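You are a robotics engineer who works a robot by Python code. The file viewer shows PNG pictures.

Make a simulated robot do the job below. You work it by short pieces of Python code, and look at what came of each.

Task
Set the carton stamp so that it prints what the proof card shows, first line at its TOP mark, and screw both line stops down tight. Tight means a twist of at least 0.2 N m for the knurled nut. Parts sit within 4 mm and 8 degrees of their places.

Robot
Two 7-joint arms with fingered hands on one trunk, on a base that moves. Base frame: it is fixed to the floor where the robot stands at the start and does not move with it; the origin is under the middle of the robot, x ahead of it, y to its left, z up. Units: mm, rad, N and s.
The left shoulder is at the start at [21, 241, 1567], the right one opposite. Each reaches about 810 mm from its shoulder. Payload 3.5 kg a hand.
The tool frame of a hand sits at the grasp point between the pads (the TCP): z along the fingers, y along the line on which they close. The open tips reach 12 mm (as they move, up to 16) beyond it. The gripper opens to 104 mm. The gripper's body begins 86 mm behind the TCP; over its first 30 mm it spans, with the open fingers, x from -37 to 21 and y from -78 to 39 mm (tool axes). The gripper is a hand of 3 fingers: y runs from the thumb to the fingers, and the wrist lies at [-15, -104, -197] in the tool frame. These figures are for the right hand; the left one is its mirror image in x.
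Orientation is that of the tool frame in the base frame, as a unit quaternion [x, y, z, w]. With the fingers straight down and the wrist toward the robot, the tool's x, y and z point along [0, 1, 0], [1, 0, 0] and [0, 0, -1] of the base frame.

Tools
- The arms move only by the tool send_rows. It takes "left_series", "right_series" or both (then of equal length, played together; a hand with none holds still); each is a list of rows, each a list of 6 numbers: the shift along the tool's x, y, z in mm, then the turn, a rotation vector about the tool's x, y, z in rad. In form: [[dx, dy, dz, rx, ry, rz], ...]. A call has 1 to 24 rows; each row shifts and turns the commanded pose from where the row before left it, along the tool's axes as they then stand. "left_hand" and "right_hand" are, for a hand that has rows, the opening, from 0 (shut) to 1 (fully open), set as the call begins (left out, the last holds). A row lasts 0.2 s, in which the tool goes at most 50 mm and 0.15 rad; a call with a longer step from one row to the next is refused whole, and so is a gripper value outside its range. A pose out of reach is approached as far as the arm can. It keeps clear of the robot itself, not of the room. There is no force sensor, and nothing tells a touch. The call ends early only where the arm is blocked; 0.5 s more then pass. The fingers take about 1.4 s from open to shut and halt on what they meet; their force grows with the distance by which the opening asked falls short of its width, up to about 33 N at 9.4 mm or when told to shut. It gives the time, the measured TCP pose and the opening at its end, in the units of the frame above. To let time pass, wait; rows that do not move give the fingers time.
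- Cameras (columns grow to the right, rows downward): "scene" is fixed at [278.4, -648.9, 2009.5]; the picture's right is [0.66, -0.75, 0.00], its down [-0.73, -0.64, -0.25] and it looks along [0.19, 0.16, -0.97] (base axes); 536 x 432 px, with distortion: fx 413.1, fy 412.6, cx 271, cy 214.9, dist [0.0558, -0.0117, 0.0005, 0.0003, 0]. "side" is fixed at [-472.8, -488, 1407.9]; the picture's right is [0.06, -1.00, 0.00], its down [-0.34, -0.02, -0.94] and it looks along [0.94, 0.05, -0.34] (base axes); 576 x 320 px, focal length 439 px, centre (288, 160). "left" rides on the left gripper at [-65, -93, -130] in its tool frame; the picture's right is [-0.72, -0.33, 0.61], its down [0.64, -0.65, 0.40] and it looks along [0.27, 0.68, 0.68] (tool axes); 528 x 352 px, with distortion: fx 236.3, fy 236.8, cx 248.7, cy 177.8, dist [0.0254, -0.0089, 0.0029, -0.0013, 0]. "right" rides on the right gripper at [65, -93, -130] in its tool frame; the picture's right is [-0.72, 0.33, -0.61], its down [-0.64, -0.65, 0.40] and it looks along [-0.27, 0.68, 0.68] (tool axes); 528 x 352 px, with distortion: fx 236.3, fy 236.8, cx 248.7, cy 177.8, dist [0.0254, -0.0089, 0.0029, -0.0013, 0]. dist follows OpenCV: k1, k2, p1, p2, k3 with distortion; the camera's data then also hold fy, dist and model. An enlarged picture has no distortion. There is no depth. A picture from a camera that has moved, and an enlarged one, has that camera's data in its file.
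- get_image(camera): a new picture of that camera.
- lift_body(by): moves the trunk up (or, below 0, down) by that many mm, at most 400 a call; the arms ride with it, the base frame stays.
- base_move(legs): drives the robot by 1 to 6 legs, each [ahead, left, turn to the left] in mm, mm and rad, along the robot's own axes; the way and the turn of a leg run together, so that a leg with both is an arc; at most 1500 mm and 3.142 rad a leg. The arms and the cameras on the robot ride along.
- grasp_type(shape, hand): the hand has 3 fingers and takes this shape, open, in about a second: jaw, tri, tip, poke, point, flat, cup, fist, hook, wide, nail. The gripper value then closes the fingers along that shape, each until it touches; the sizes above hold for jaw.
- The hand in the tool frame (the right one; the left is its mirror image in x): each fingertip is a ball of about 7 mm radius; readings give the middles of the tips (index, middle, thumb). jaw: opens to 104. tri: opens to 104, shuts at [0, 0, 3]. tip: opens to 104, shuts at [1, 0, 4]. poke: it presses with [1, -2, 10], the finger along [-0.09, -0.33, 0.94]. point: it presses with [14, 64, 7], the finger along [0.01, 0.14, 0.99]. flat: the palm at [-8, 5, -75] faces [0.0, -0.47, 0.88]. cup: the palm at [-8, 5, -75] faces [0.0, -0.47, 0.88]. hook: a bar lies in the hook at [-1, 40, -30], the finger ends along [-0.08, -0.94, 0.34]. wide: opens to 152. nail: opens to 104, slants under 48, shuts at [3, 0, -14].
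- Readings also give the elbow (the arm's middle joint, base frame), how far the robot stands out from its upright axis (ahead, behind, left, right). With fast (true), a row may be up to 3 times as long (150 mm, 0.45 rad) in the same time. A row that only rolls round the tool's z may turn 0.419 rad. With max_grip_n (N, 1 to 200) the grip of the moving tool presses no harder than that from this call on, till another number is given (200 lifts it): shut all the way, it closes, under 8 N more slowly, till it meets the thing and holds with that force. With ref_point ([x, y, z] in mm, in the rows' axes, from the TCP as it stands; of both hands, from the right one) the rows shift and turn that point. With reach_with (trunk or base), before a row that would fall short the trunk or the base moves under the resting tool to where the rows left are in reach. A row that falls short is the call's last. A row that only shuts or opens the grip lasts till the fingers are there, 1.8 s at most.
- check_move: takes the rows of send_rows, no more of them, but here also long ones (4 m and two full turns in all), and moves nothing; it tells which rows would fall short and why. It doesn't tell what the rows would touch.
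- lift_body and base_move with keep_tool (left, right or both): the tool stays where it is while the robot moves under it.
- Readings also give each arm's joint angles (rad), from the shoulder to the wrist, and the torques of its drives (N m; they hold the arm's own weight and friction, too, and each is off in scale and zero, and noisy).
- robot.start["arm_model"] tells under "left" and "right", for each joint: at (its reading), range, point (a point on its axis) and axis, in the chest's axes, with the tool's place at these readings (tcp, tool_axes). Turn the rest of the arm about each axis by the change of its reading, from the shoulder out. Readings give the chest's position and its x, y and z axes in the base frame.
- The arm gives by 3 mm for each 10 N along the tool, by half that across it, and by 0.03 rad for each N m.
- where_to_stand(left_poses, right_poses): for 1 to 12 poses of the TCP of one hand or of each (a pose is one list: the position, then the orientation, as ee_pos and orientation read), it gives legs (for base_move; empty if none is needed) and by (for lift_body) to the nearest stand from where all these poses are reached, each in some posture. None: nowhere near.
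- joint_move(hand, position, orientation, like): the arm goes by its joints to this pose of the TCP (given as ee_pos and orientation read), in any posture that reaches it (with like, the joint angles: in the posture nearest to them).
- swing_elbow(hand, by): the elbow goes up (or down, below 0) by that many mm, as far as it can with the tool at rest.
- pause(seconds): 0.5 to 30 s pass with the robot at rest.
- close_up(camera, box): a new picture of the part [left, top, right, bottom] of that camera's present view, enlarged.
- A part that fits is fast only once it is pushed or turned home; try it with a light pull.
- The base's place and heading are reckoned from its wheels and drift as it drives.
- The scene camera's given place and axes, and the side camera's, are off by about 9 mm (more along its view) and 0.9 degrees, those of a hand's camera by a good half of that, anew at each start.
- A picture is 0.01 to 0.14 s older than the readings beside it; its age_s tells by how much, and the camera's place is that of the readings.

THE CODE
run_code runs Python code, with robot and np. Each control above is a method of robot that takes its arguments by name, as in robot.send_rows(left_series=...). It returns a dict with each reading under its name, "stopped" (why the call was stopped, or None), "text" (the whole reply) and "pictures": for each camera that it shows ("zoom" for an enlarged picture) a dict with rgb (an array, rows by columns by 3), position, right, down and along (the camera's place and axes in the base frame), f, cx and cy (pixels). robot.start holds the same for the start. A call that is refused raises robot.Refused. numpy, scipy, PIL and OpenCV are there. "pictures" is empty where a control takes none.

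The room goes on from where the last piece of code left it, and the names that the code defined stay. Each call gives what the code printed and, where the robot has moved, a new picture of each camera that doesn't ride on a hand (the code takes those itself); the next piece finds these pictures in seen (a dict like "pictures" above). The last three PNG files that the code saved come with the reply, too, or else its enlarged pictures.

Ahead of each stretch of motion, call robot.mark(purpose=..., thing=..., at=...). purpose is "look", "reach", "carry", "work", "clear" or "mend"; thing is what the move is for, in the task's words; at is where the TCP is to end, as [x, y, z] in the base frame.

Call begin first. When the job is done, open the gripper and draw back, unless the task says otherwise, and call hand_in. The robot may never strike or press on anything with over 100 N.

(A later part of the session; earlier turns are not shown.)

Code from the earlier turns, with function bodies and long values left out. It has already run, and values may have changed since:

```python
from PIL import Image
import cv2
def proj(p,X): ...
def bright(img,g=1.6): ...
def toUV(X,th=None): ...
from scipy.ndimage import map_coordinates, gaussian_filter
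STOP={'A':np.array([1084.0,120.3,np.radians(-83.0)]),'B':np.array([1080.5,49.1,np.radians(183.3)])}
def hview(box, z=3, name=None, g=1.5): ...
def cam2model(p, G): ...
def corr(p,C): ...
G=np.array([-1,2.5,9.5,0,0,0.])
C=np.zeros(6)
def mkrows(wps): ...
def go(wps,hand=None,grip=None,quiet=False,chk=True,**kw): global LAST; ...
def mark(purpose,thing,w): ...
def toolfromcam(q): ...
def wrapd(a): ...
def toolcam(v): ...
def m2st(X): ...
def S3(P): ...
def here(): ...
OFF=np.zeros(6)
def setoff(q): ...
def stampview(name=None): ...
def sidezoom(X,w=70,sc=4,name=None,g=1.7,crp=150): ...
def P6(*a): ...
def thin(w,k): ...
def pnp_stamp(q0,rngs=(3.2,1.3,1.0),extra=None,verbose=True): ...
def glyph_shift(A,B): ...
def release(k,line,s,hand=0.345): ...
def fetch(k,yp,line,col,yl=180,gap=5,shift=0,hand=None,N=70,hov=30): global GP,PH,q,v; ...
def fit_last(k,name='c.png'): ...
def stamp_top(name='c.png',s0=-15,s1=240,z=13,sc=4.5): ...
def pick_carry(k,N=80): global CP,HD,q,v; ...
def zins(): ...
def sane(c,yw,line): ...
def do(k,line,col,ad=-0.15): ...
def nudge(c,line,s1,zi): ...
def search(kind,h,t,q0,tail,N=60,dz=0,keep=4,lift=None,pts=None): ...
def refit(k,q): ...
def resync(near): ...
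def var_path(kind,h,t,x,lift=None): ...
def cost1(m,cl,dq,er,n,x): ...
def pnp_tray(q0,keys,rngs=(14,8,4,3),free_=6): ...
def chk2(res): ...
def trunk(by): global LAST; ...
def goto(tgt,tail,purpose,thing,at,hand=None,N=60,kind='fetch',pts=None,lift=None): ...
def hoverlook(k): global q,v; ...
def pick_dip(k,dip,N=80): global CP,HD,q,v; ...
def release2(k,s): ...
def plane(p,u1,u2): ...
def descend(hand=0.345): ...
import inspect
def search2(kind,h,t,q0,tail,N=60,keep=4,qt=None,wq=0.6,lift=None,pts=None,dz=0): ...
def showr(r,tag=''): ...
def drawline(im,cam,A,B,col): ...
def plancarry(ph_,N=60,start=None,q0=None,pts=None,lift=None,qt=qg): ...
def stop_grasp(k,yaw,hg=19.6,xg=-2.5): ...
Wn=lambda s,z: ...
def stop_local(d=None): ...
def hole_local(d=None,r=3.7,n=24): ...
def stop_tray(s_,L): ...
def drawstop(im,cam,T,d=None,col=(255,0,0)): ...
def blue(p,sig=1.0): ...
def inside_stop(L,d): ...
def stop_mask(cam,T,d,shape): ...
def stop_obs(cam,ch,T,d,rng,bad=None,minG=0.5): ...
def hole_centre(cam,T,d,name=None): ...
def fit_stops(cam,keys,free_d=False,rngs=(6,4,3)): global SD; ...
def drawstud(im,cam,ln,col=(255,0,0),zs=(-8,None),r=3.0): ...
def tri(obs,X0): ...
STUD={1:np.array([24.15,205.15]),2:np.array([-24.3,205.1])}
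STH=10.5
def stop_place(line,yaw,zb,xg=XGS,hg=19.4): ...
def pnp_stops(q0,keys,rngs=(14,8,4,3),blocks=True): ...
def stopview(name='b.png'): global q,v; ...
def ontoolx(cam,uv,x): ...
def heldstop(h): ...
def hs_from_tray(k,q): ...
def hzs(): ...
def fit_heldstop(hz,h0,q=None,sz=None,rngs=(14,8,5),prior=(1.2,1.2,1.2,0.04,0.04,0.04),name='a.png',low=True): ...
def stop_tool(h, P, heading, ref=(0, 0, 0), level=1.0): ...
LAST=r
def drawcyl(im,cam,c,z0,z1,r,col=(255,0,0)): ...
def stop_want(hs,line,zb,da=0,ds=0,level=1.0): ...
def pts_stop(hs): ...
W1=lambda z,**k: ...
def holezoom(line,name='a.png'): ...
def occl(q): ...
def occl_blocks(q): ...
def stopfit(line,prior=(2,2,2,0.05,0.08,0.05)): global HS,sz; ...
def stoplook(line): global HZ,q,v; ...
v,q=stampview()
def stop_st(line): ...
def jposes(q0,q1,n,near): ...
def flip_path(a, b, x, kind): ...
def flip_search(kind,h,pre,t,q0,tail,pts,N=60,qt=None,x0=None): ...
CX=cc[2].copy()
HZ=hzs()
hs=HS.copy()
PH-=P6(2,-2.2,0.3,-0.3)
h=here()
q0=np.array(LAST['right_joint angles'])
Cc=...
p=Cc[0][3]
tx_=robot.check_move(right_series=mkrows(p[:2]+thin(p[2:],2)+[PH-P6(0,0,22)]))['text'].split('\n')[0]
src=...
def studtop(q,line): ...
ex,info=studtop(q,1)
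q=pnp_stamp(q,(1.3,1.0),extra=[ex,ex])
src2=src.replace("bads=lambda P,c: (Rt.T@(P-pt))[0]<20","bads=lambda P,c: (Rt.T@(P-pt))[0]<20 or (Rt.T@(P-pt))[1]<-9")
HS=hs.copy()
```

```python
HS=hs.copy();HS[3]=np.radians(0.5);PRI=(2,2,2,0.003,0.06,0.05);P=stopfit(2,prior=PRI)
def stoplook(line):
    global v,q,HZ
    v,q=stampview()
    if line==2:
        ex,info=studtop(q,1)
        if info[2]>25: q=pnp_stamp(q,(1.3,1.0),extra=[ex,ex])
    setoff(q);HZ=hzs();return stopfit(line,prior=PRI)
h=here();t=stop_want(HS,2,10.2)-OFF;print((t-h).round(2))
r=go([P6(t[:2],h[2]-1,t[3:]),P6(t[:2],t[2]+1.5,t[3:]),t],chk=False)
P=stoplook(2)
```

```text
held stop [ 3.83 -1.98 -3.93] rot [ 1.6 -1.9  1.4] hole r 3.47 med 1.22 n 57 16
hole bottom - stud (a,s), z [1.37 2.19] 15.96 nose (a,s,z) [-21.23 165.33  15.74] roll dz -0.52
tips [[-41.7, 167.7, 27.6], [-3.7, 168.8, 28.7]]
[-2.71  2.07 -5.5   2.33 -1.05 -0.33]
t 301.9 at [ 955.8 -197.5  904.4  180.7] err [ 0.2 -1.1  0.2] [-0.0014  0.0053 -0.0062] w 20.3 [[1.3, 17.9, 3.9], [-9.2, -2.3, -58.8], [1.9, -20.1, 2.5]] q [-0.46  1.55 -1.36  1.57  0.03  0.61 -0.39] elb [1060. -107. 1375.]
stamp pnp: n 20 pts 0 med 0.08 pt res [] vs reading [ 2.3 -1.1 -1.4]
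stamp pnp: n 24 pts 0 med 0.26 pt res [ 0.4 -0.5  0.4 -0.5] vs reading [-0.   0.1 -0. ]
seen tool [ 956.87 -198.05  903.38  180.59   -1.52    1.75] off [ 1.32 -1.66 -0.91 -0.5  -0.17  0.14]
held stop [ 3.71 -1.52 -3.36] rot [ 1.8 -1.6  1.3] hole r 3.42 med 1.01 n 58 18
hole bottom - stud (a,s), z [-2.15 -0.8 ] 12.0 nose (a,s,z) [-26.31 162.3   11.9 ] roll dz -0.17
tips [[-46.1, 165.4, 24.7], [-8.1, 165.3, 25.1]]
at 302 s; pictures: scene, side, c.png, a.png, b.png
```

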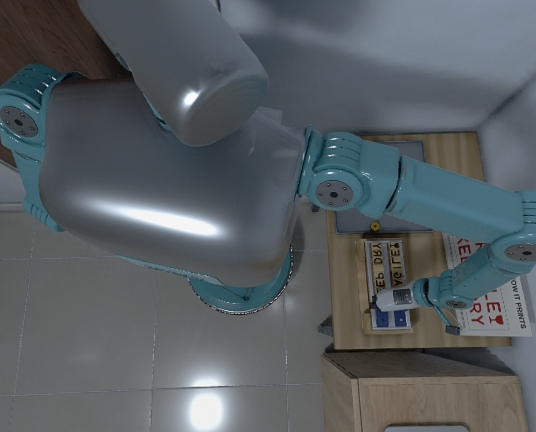

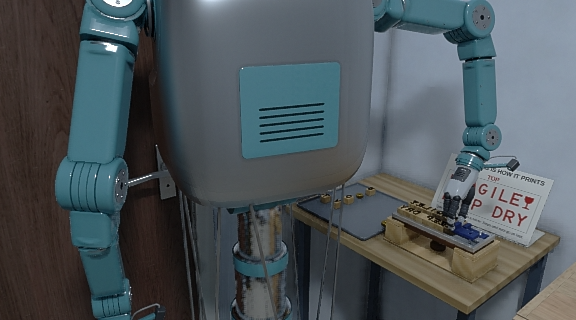

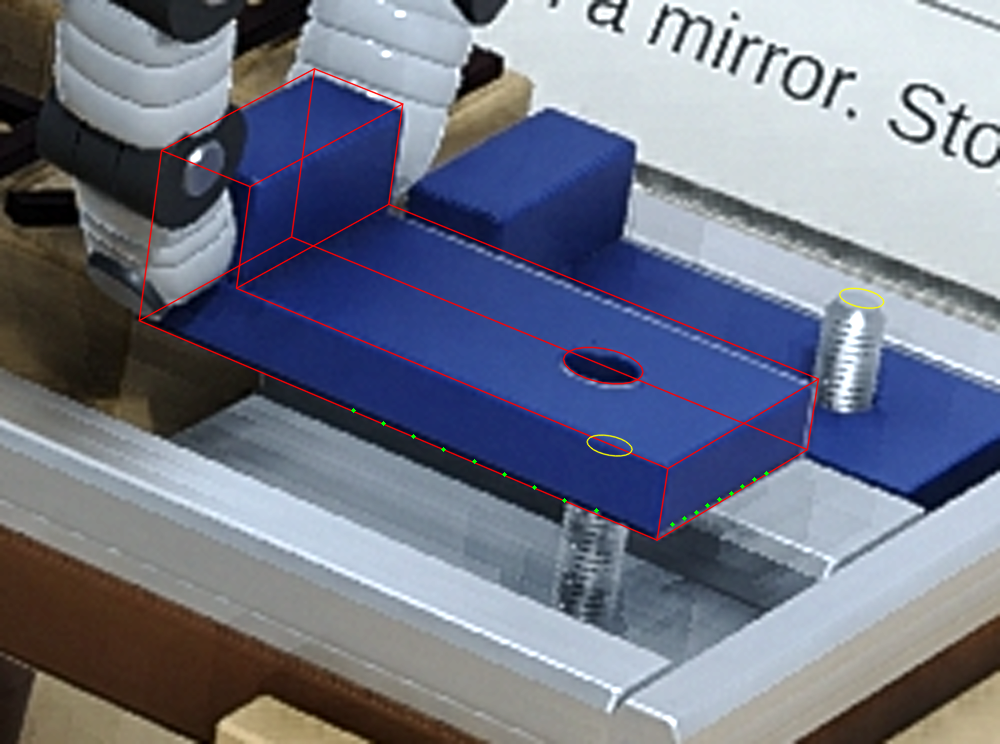

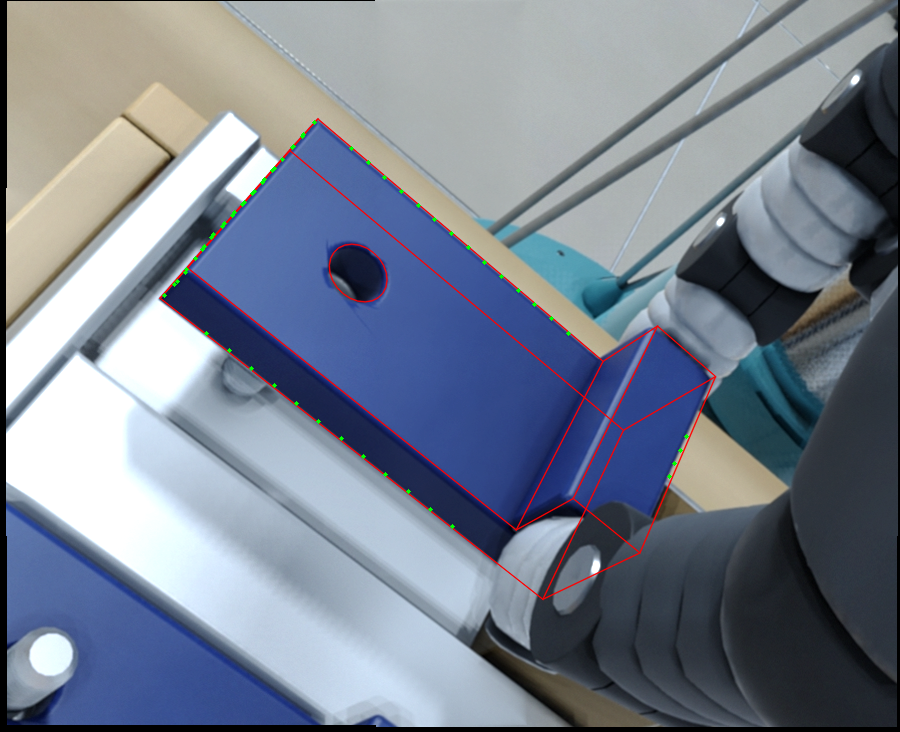

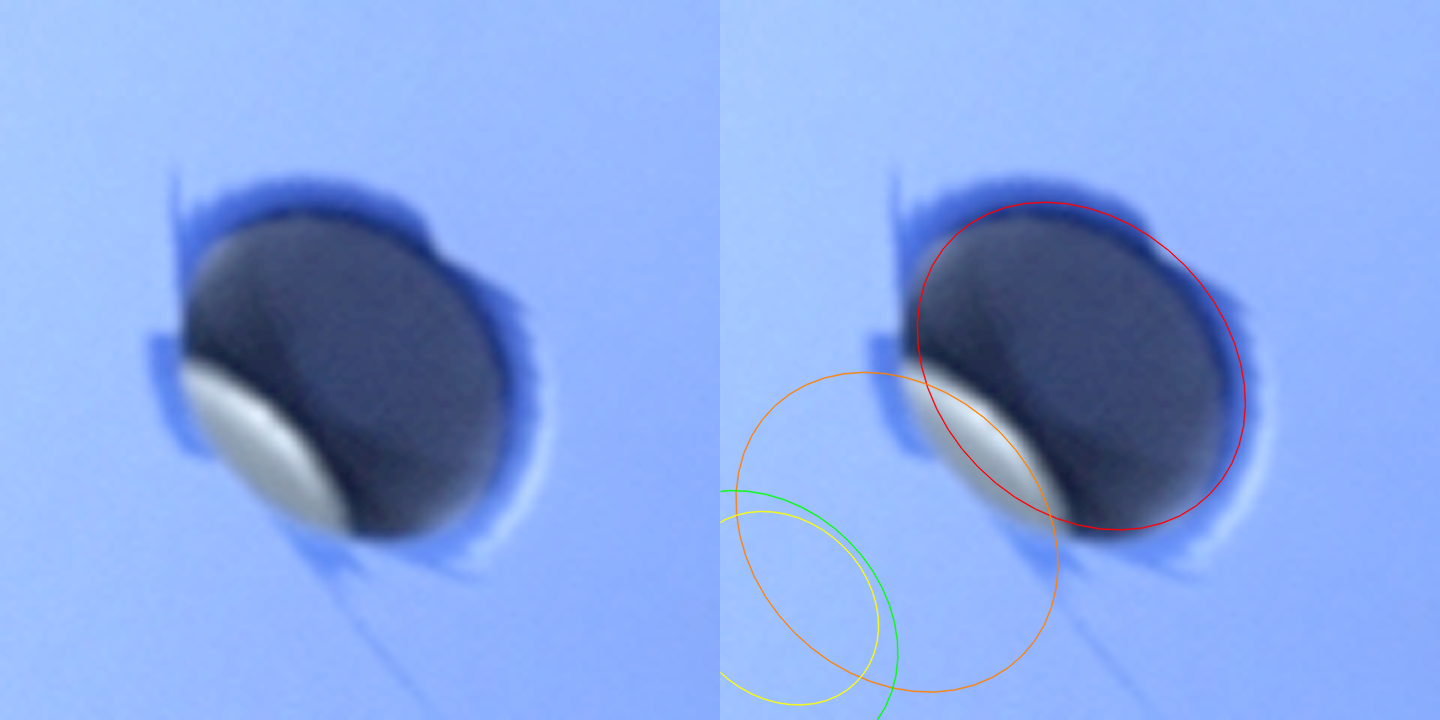

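```python
OFFM=P6(2.25,-2.0,-0.2,-0.25,-0.35,0.25)
def offn(): return 0.65*OFFM+0.35*OFF
h=here();t=stop_want(HS,2,9.0,da=0.15)-offn();print((t-h).round(2))
r=go([P6(t[:2],h[2]-0.3,t[3:]),P6(t[:2],t[2]+1.2,t[3:]),t],chk=False)
P=stoplook(2)
```

```text
[ 1.65 -0.64 -3.35  0.05 -0.23 -0.22]
t 302.7 at [ 958.7 -198.   901.1  180.6] err [ 1.5 -1.   0.2] [-0.0053  0.0012 -0.0088] w 20.3 [[1.3, 17.9, 3.9], [-9.2, -2.3, -58.8], [1.9, -20.1, 2.5]] q [-0.45  1.54 -1.36  1.55  0.02  0.62 -0.39] elb [1059. -104. 1373.]
stamp pnp: n 21 pts 0 med 0.05 pt res [] vs reading [ 1.5  0.2 -2.5]
stamp pnp: n 22 pts 0 med 0.31 pt res [ 0.1 -0.1  0.1 -0.1] vs reading [0.2 0.  1.1]
seen tool [ 959.57 -199.14  901.73  180.57   -1.59    1.68] off [ 2.37 -2.12  0.79 -0.57 -0.01  0.3 ]
held stop [ 3.74 -1.07 -2.66] rot [ 1.9 -1.8  1.4] hole r 3.43 med 0.51 n 58 19
hole bottom - stud (a,s), z [-0.05  0.27] 9.54 nose (a,s,z) [-24.06 163.37   9.58] roll dz -0.16
tips [[-43.4, 166.5, 23.1], [-5.4, 166.4, 23.4]]
at 303 s; pictures: scene, side, c.png, a.png, b.png
```

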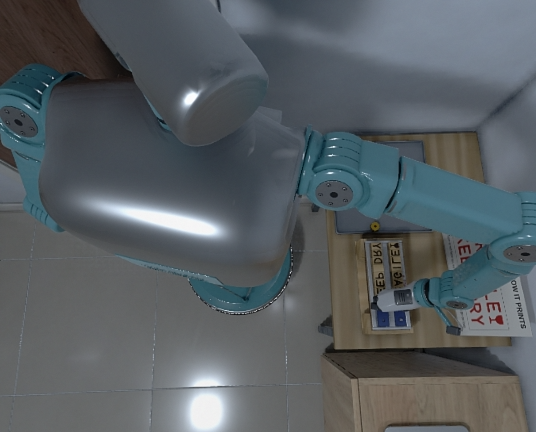

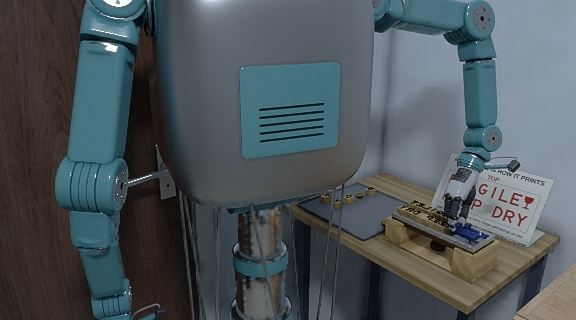

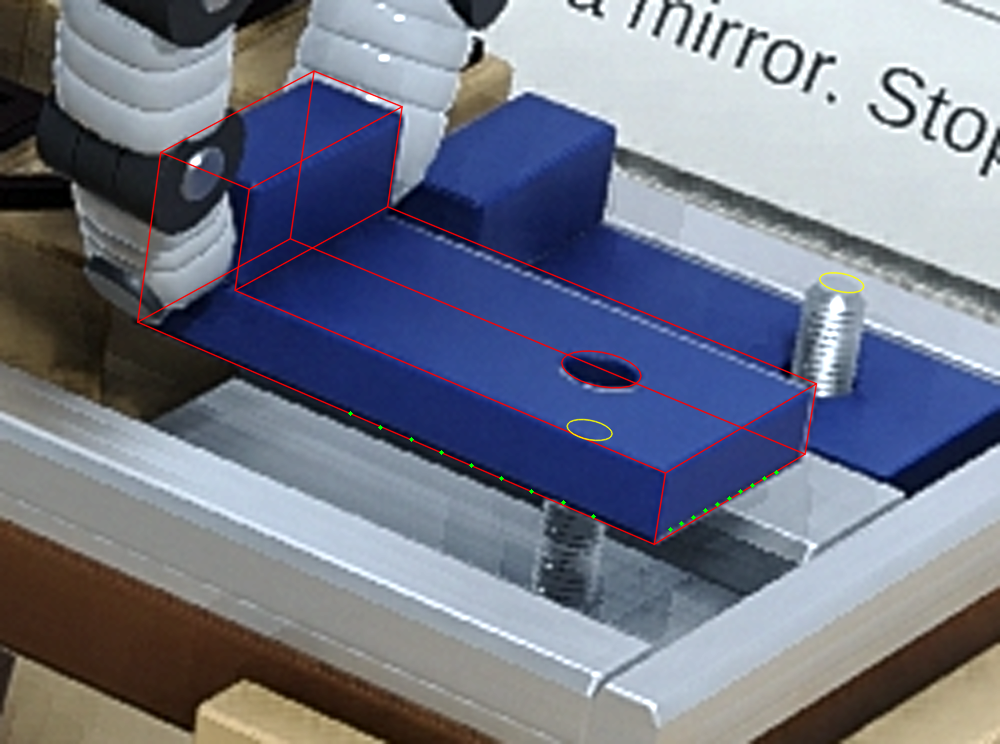

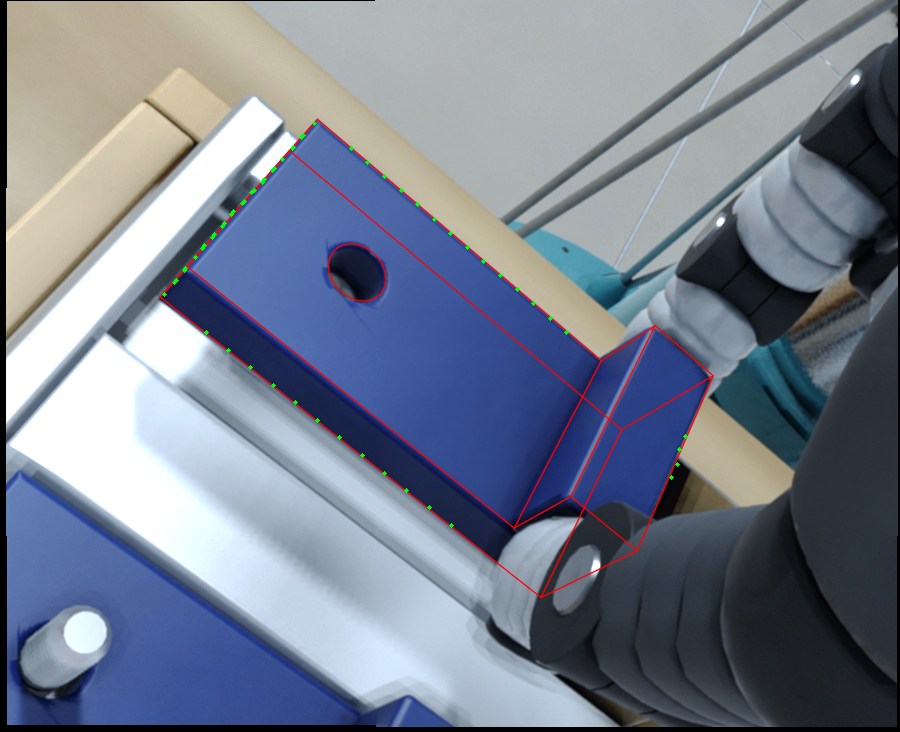

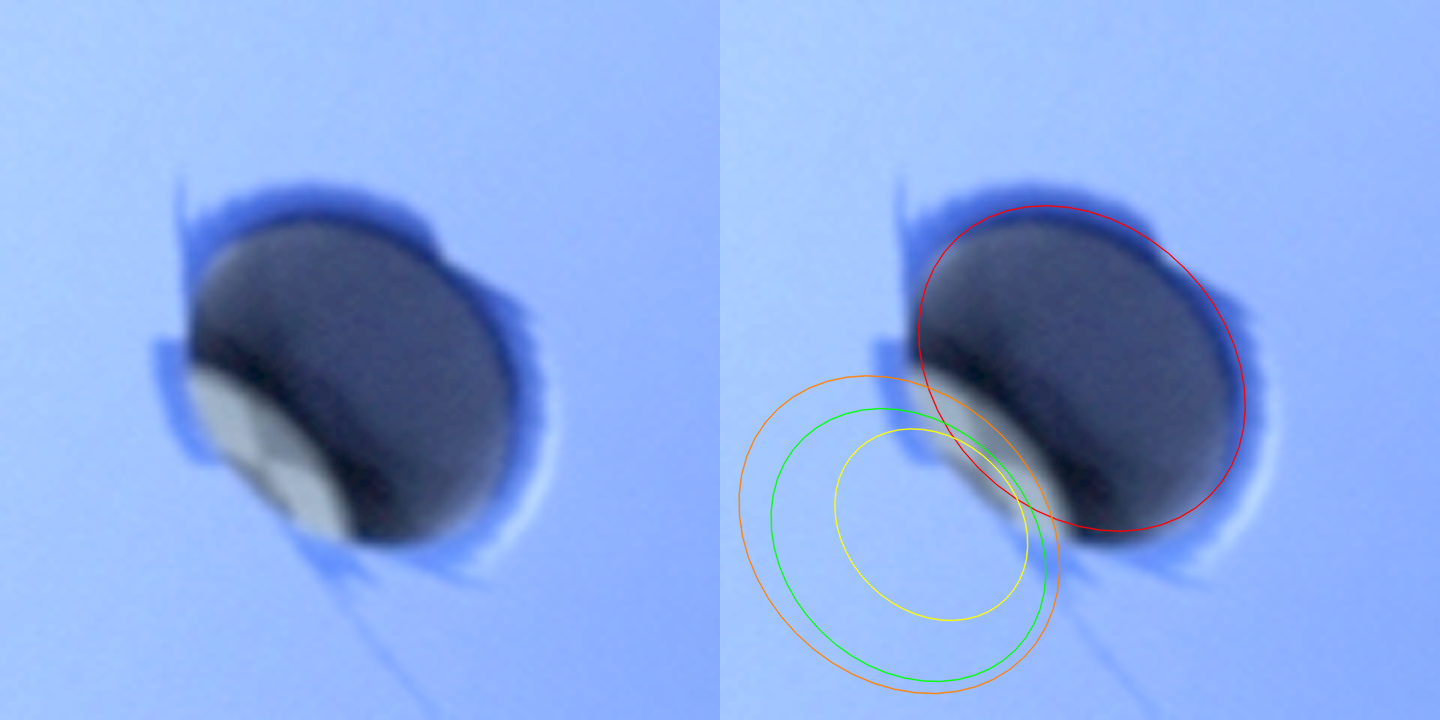

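```python
h=here()
r=go([h+P6(0.25,0,-1.5),h+P6(0.25,0,-4),h+P6(0.1,0,-7.5),h+P6(0,0,-10.5)],chk=False)
P=stoplook(2)
```

```text
t 303.9 at [ 958.5 -198.2  890.2  180.6] err [ 1.3 -1.2 -0.2] [-0.0046  0.0031 -0.0088] w 20.4 [[1.3, 17.9, 3.9], [-9.2, -2.3, -58.8], [-0.4, -19.6, 2.8]] q [-0.44  1.5  -1.36  1.5  -0.01  0.63 -0.36] elb [1057. -106. 1359.]
Traceback (most recent call last):
  File "code156", line 4, in stoplook
    v,q=stampview()
        ~~~~~~~~~^^
  File "code37", line 50, in stampview
    v=hview([0,40,330,352],3,name,1.1);q=pnp_stamp(cam2model(corr(v,C),G));v['fit']=q;return v,q
                                         ~~~~~~~~~^^^^^^^^^^^^^^^^^^^^^^^^
  File "code61", line 37, in pnp_stamp
    A=S3([o[0] for o in ob]);B=S3([o[2] for o in ob]);Q=np.array([o[1] for o in ob])
  File "code33", line 10, in S3
    def S3(P): P=np.array(P,float);return frUV(st2m(P[...,0],P[...,1],P[...,2]))
                                                    ~^^^^^^^
IndexError: index 0 is out of bounds for axis 0 with size 0
at 304 s; pictures: scene, side, 1656_zoom.png, 1657_zoom.png, 1658_zoom.png
```

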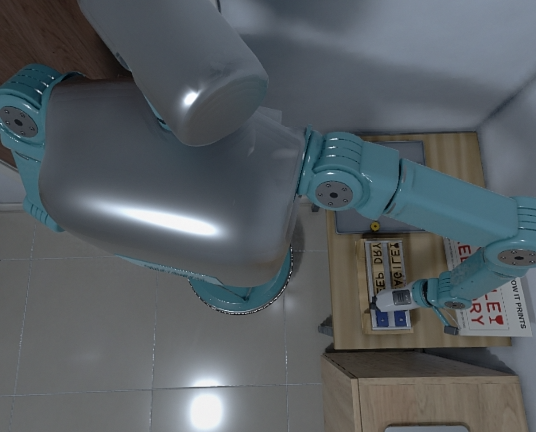

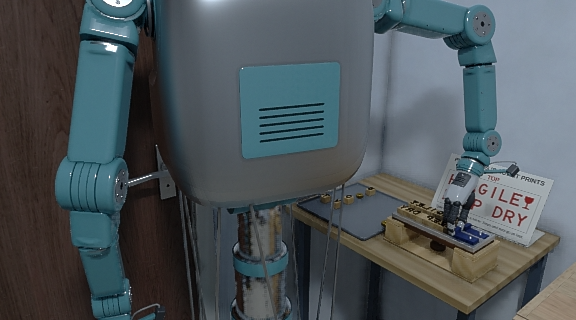

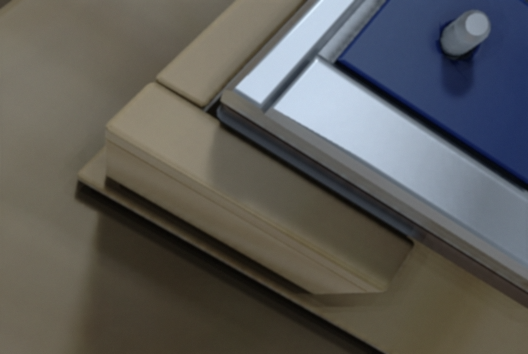

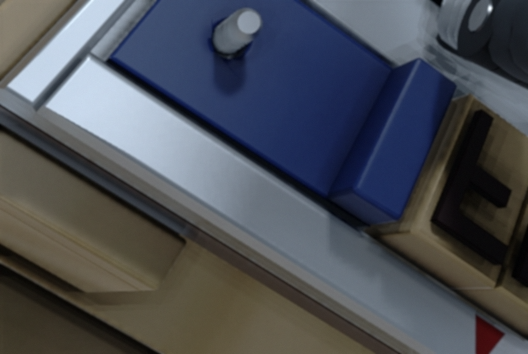

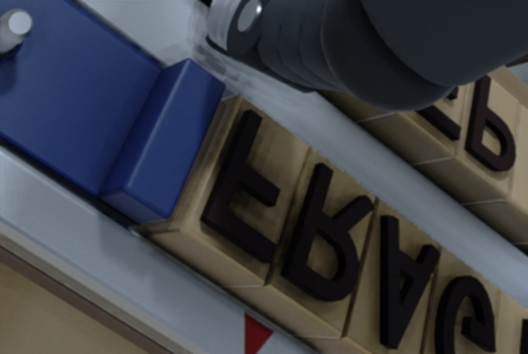

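```python
s_=inspect.getsource(pnp_stamp).replace("stamp_obs(q,rng,it>0)","stamp_obs(q,rng,True)");exec(s_)
v=hview([0,40,330,352],3,None,1.1);q=cam2model(corr(v,C),G)
try:
    ex,info=studtop(q,1);print(info);q=pnp_stamp(q,(2.0,1.3,1.0),extra=[ex,ex])
except Exception as e_: print('pnp',e_)
setoff(q);pt,Rt=toolfromcam(q);print(m2st(toUV(pt+heldstop(HS)(np.array([[0,0,0],[42,0,0]]))@Rt.T)).round(1))
HZ=hzs();im=bright(HZ['rgb'],1.5).copy();drawstop(im,toolcam(HZ),heldstop(HS));Image.fromarray(im).save('a.png')
sz=sidezoom(S3([-24,195,3]),w=96,sc=4,crp=125,g=1.6);im=sz['rgb'].copy();drawstop(im,sz,stop_st(2));Image.fromarray(im).save('b.png')
```

```text
(np.float64(-0.639999999999997), np.float64(-1.3599999999999977), np.float32(58.7027))
stamp pnp: n 19 pts 0 med 0.15 pt res [-0.2 -0.  -0.2 -0. ] vs reading [ 0.7 -1.3  0.3]
seen tool [ 959.91 -199.15  890.88  180.54   -1.85    1.41] off [ 2.71 -2.13  0.44 -0.59 -0.27  0.02]
[[-24.1 205.3  -1.5]
 [-23.8 163.3  -1.3]]
at 304 s; pictures: a.png, b.png
```

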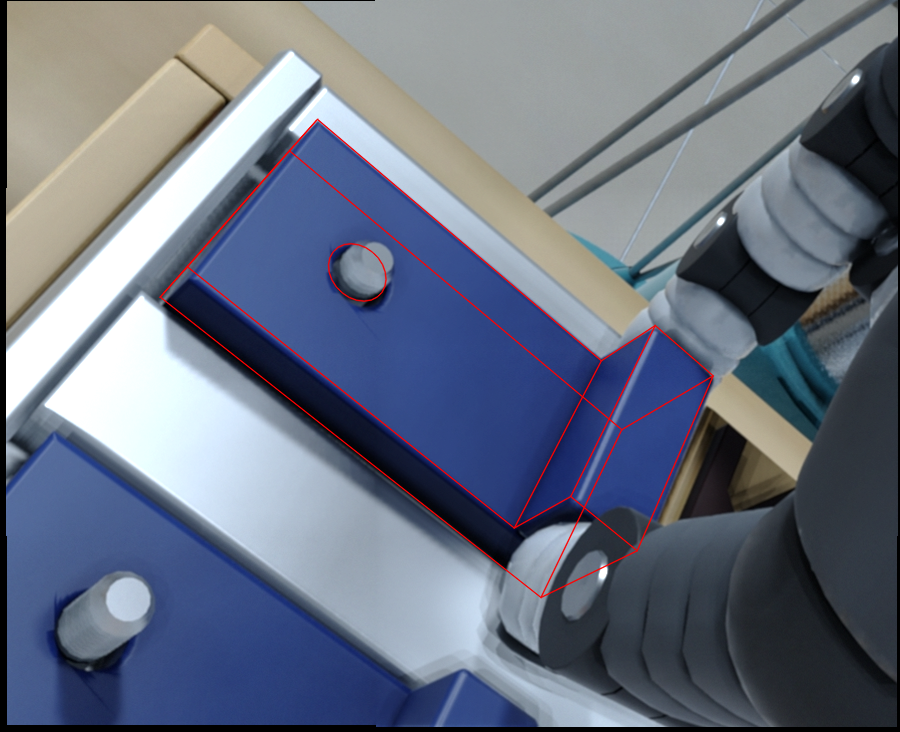

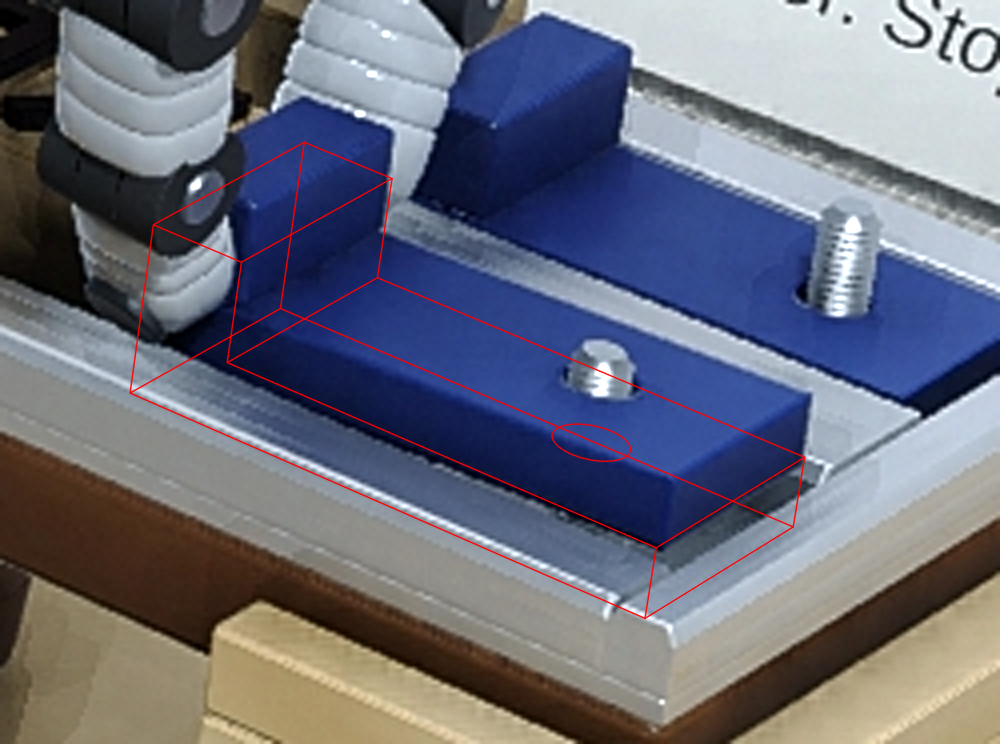

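```python
h=here()
r=go([h+P6(0.1,0.2,-1.5,0,0,-1.0),h+P6(0.1,0.2,-3.6,0,0,-2.0)],chk=False)
HZ=hzs();im=bright(HZ['rgb'],1.5).copy();drawstop(im,toolcam(HZ),heldstop(HS));Image.fromarray(im).save('a.png')
sz=sidezoom(S3([-24,195,3]),w=96,sc=4,crp=125,g=1.6);im=sz['rgb'].copy();drawstop(im,sz,stop_st(2));Image.fromarray(im).save('b.png')
```

```text
t 304.9 at [ 958.8 -198.2  890.4  180.7] err [ 1.5 -1.4  3.6] [ 0.0006  0.0066 -0.007 ] w 20.7 [[1.3, 17.9, 3.9], [-9.2, -2.3, -58.8], [-0.4, -19.6, 2.8]] q [-0.46  1.48 -1.35  1.48  0.05  0.66 -0.44] elb [1056. -110. 1358.]
at 305 s; pictures: scene, side, a.png, b.png
```

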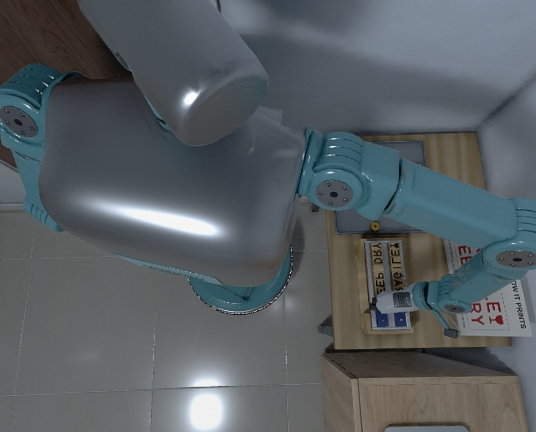

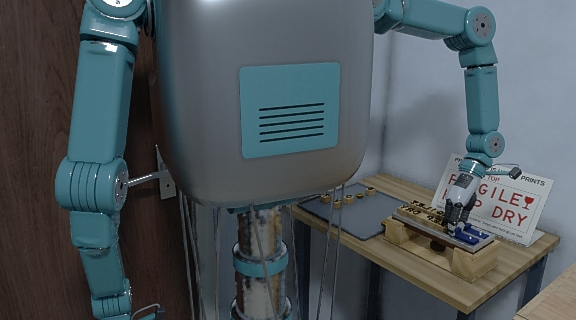

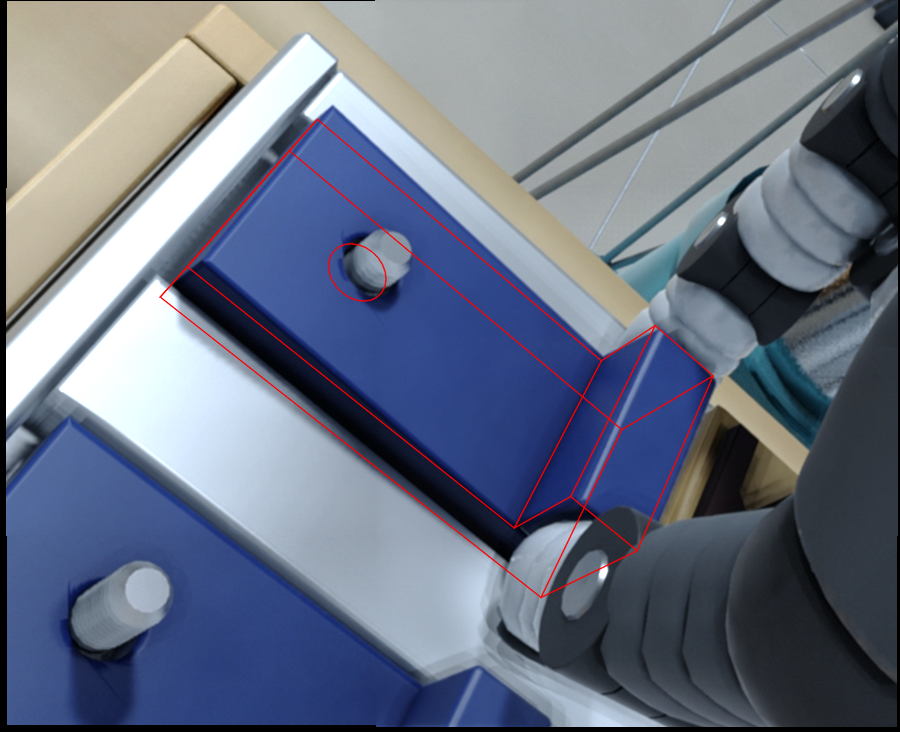

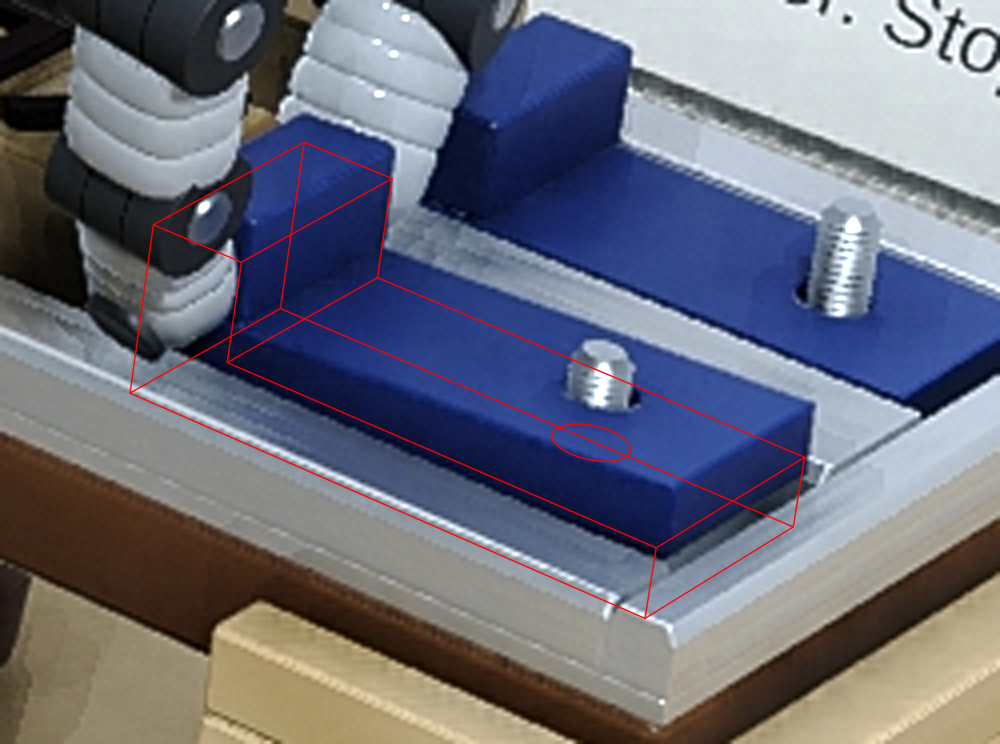

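```python
h=here()
r=go([h+P6(0,1.3,2.2,0,0.6,0),h+P6(0,1.5,0.9,0,0.6,0)],chk=False)
HZ=hzs();im=bright(HZ['rgb'],1.5).copy();drawstop(im,toolcam(HZ),heldstop(HS));Image.fromarray(im).save('a.png')
sz=sidezoom(S3([-24,195,3]),w=96,sc=4,crp=125,g=1.6);im=sz['rgb'].copy();drawstop(im,sz,stop_st(2));Image.fromarray(im).save('b.png')
```

```text
t 305.7 at [ 957.8 -197.3  888.7  180.8] err [ 0.5 -2.   1. ] [-0.0038  0.0058 -0.0051] w 20.7 [[1.3, 17.9, 3.9], [-9.2, -2.3, -58.8], [1.1, -19.9, 3.6]] q [-0.46  1.49 -1.35  1.49  0.05  0.64 -0.45] elb [1060. -110. 1363.]
at 306 s; pictures: scene, side, a.png, b.png
```

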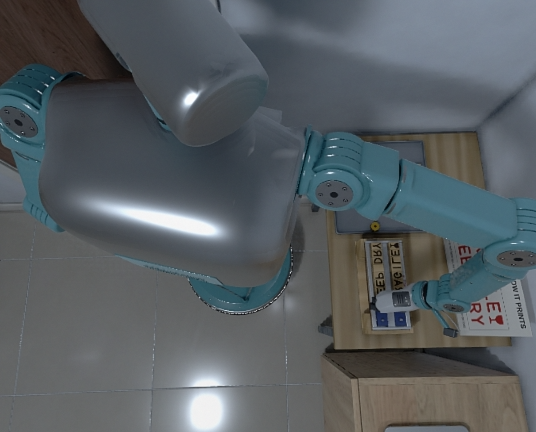

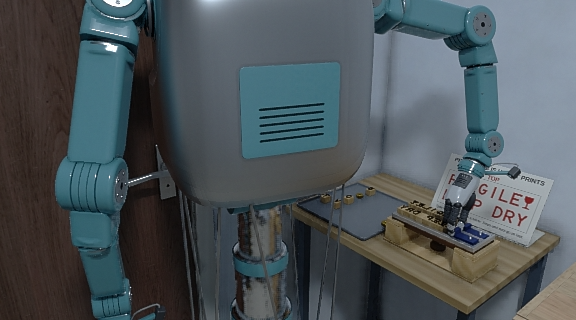

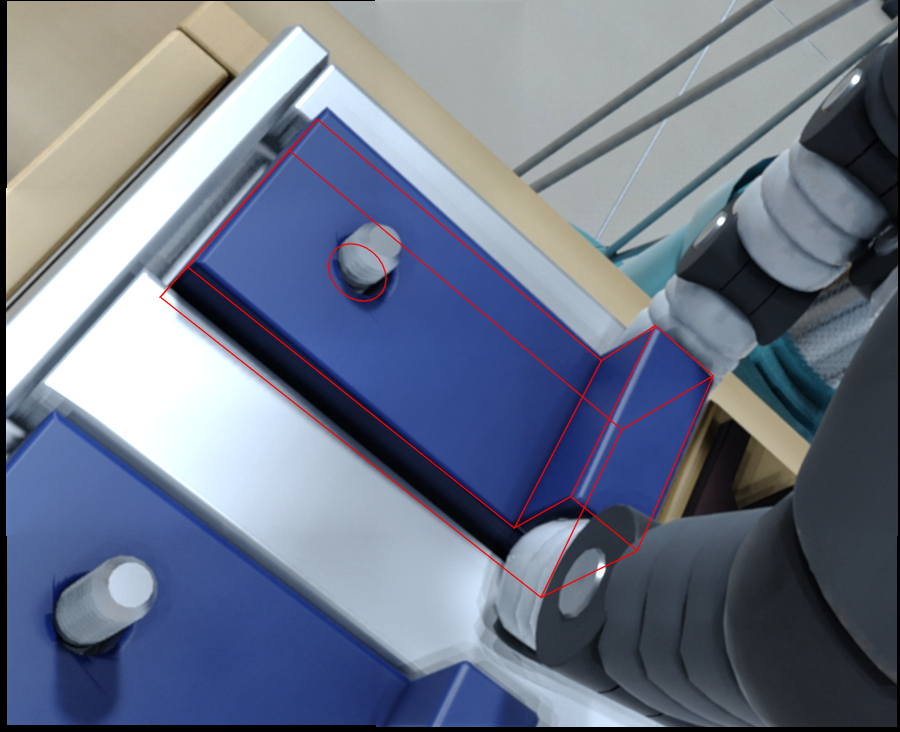

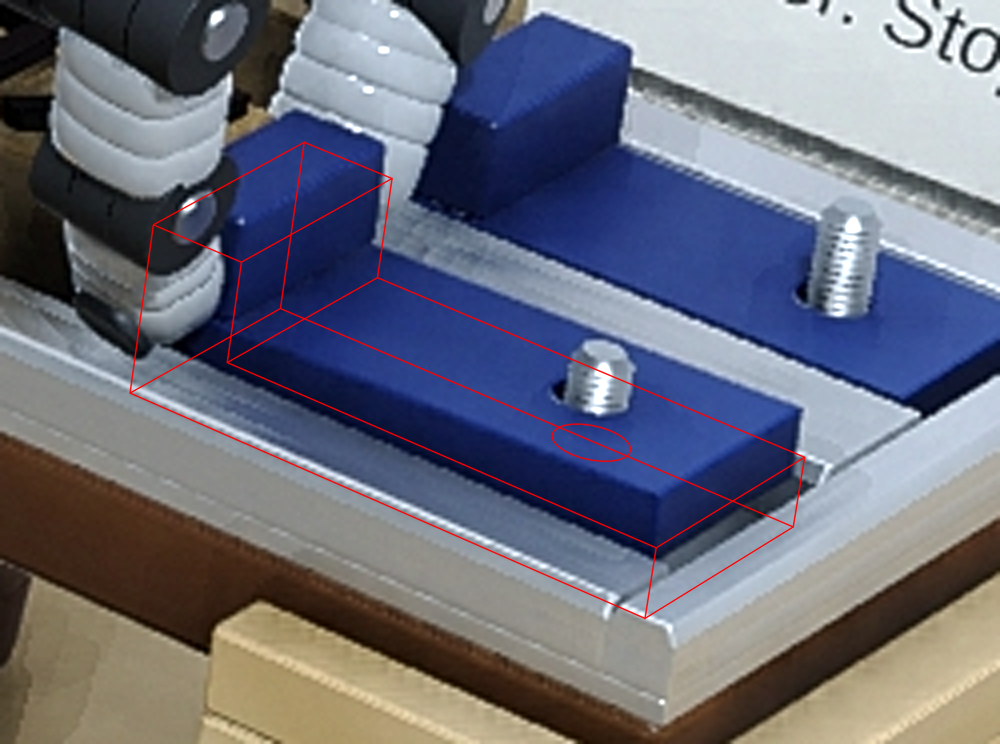

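```python
h=here()
r=go([h+P6(0,-0.5,-1.8,0,0,-0.8)],chk=False)
mark('clear','line stop',here()+P6(0,0,24));r=go([here()],hand=0.315,chk=False)
HZ=hzs();Image.fromarray(bright(HZ['rgb'],1.5)).save('a.png')
sz=sidezoom(S3([-24,195,3]),w=96,sc=4,crp=125,g=1.6);im=sz['rgb'].copy();drawstop(im,sz,stop_st(2));Image.fromarray(im).save('b.png')
```

```text
t 306.2 at [ 957.7 -197.4  888.5  180.9] err [ 0.5 -1.6  2.6] [-0.0096  0.0046 -0.005 ] w 21.0 [[1.3, 17.9, 3.9], [-9.2, -2.3, -58.8], [1.1, -19.9, 3.6]] q [-0.47  1.49 -1.35  1.49  0.07  0.64 -0.46] elb [1059. -111. 1360.]
t 307.7 at [ 957.7 -197.2  888.2  180.7] err [ 0.4 -1.4  2.3] [-0.0077  0.0039 -0.0069] w 36.5 [[1.2, 22.4, 4.0], [-9.2, -2.3, -58.8], [1.3, -25.7, 2.5]] q [-0.47  1.49 -1.35  1.49  0.07  0.64 -0.47] elb [1053. -112. 1360.]
at 308 s; pictures: scene, side, a.png, b.png
```

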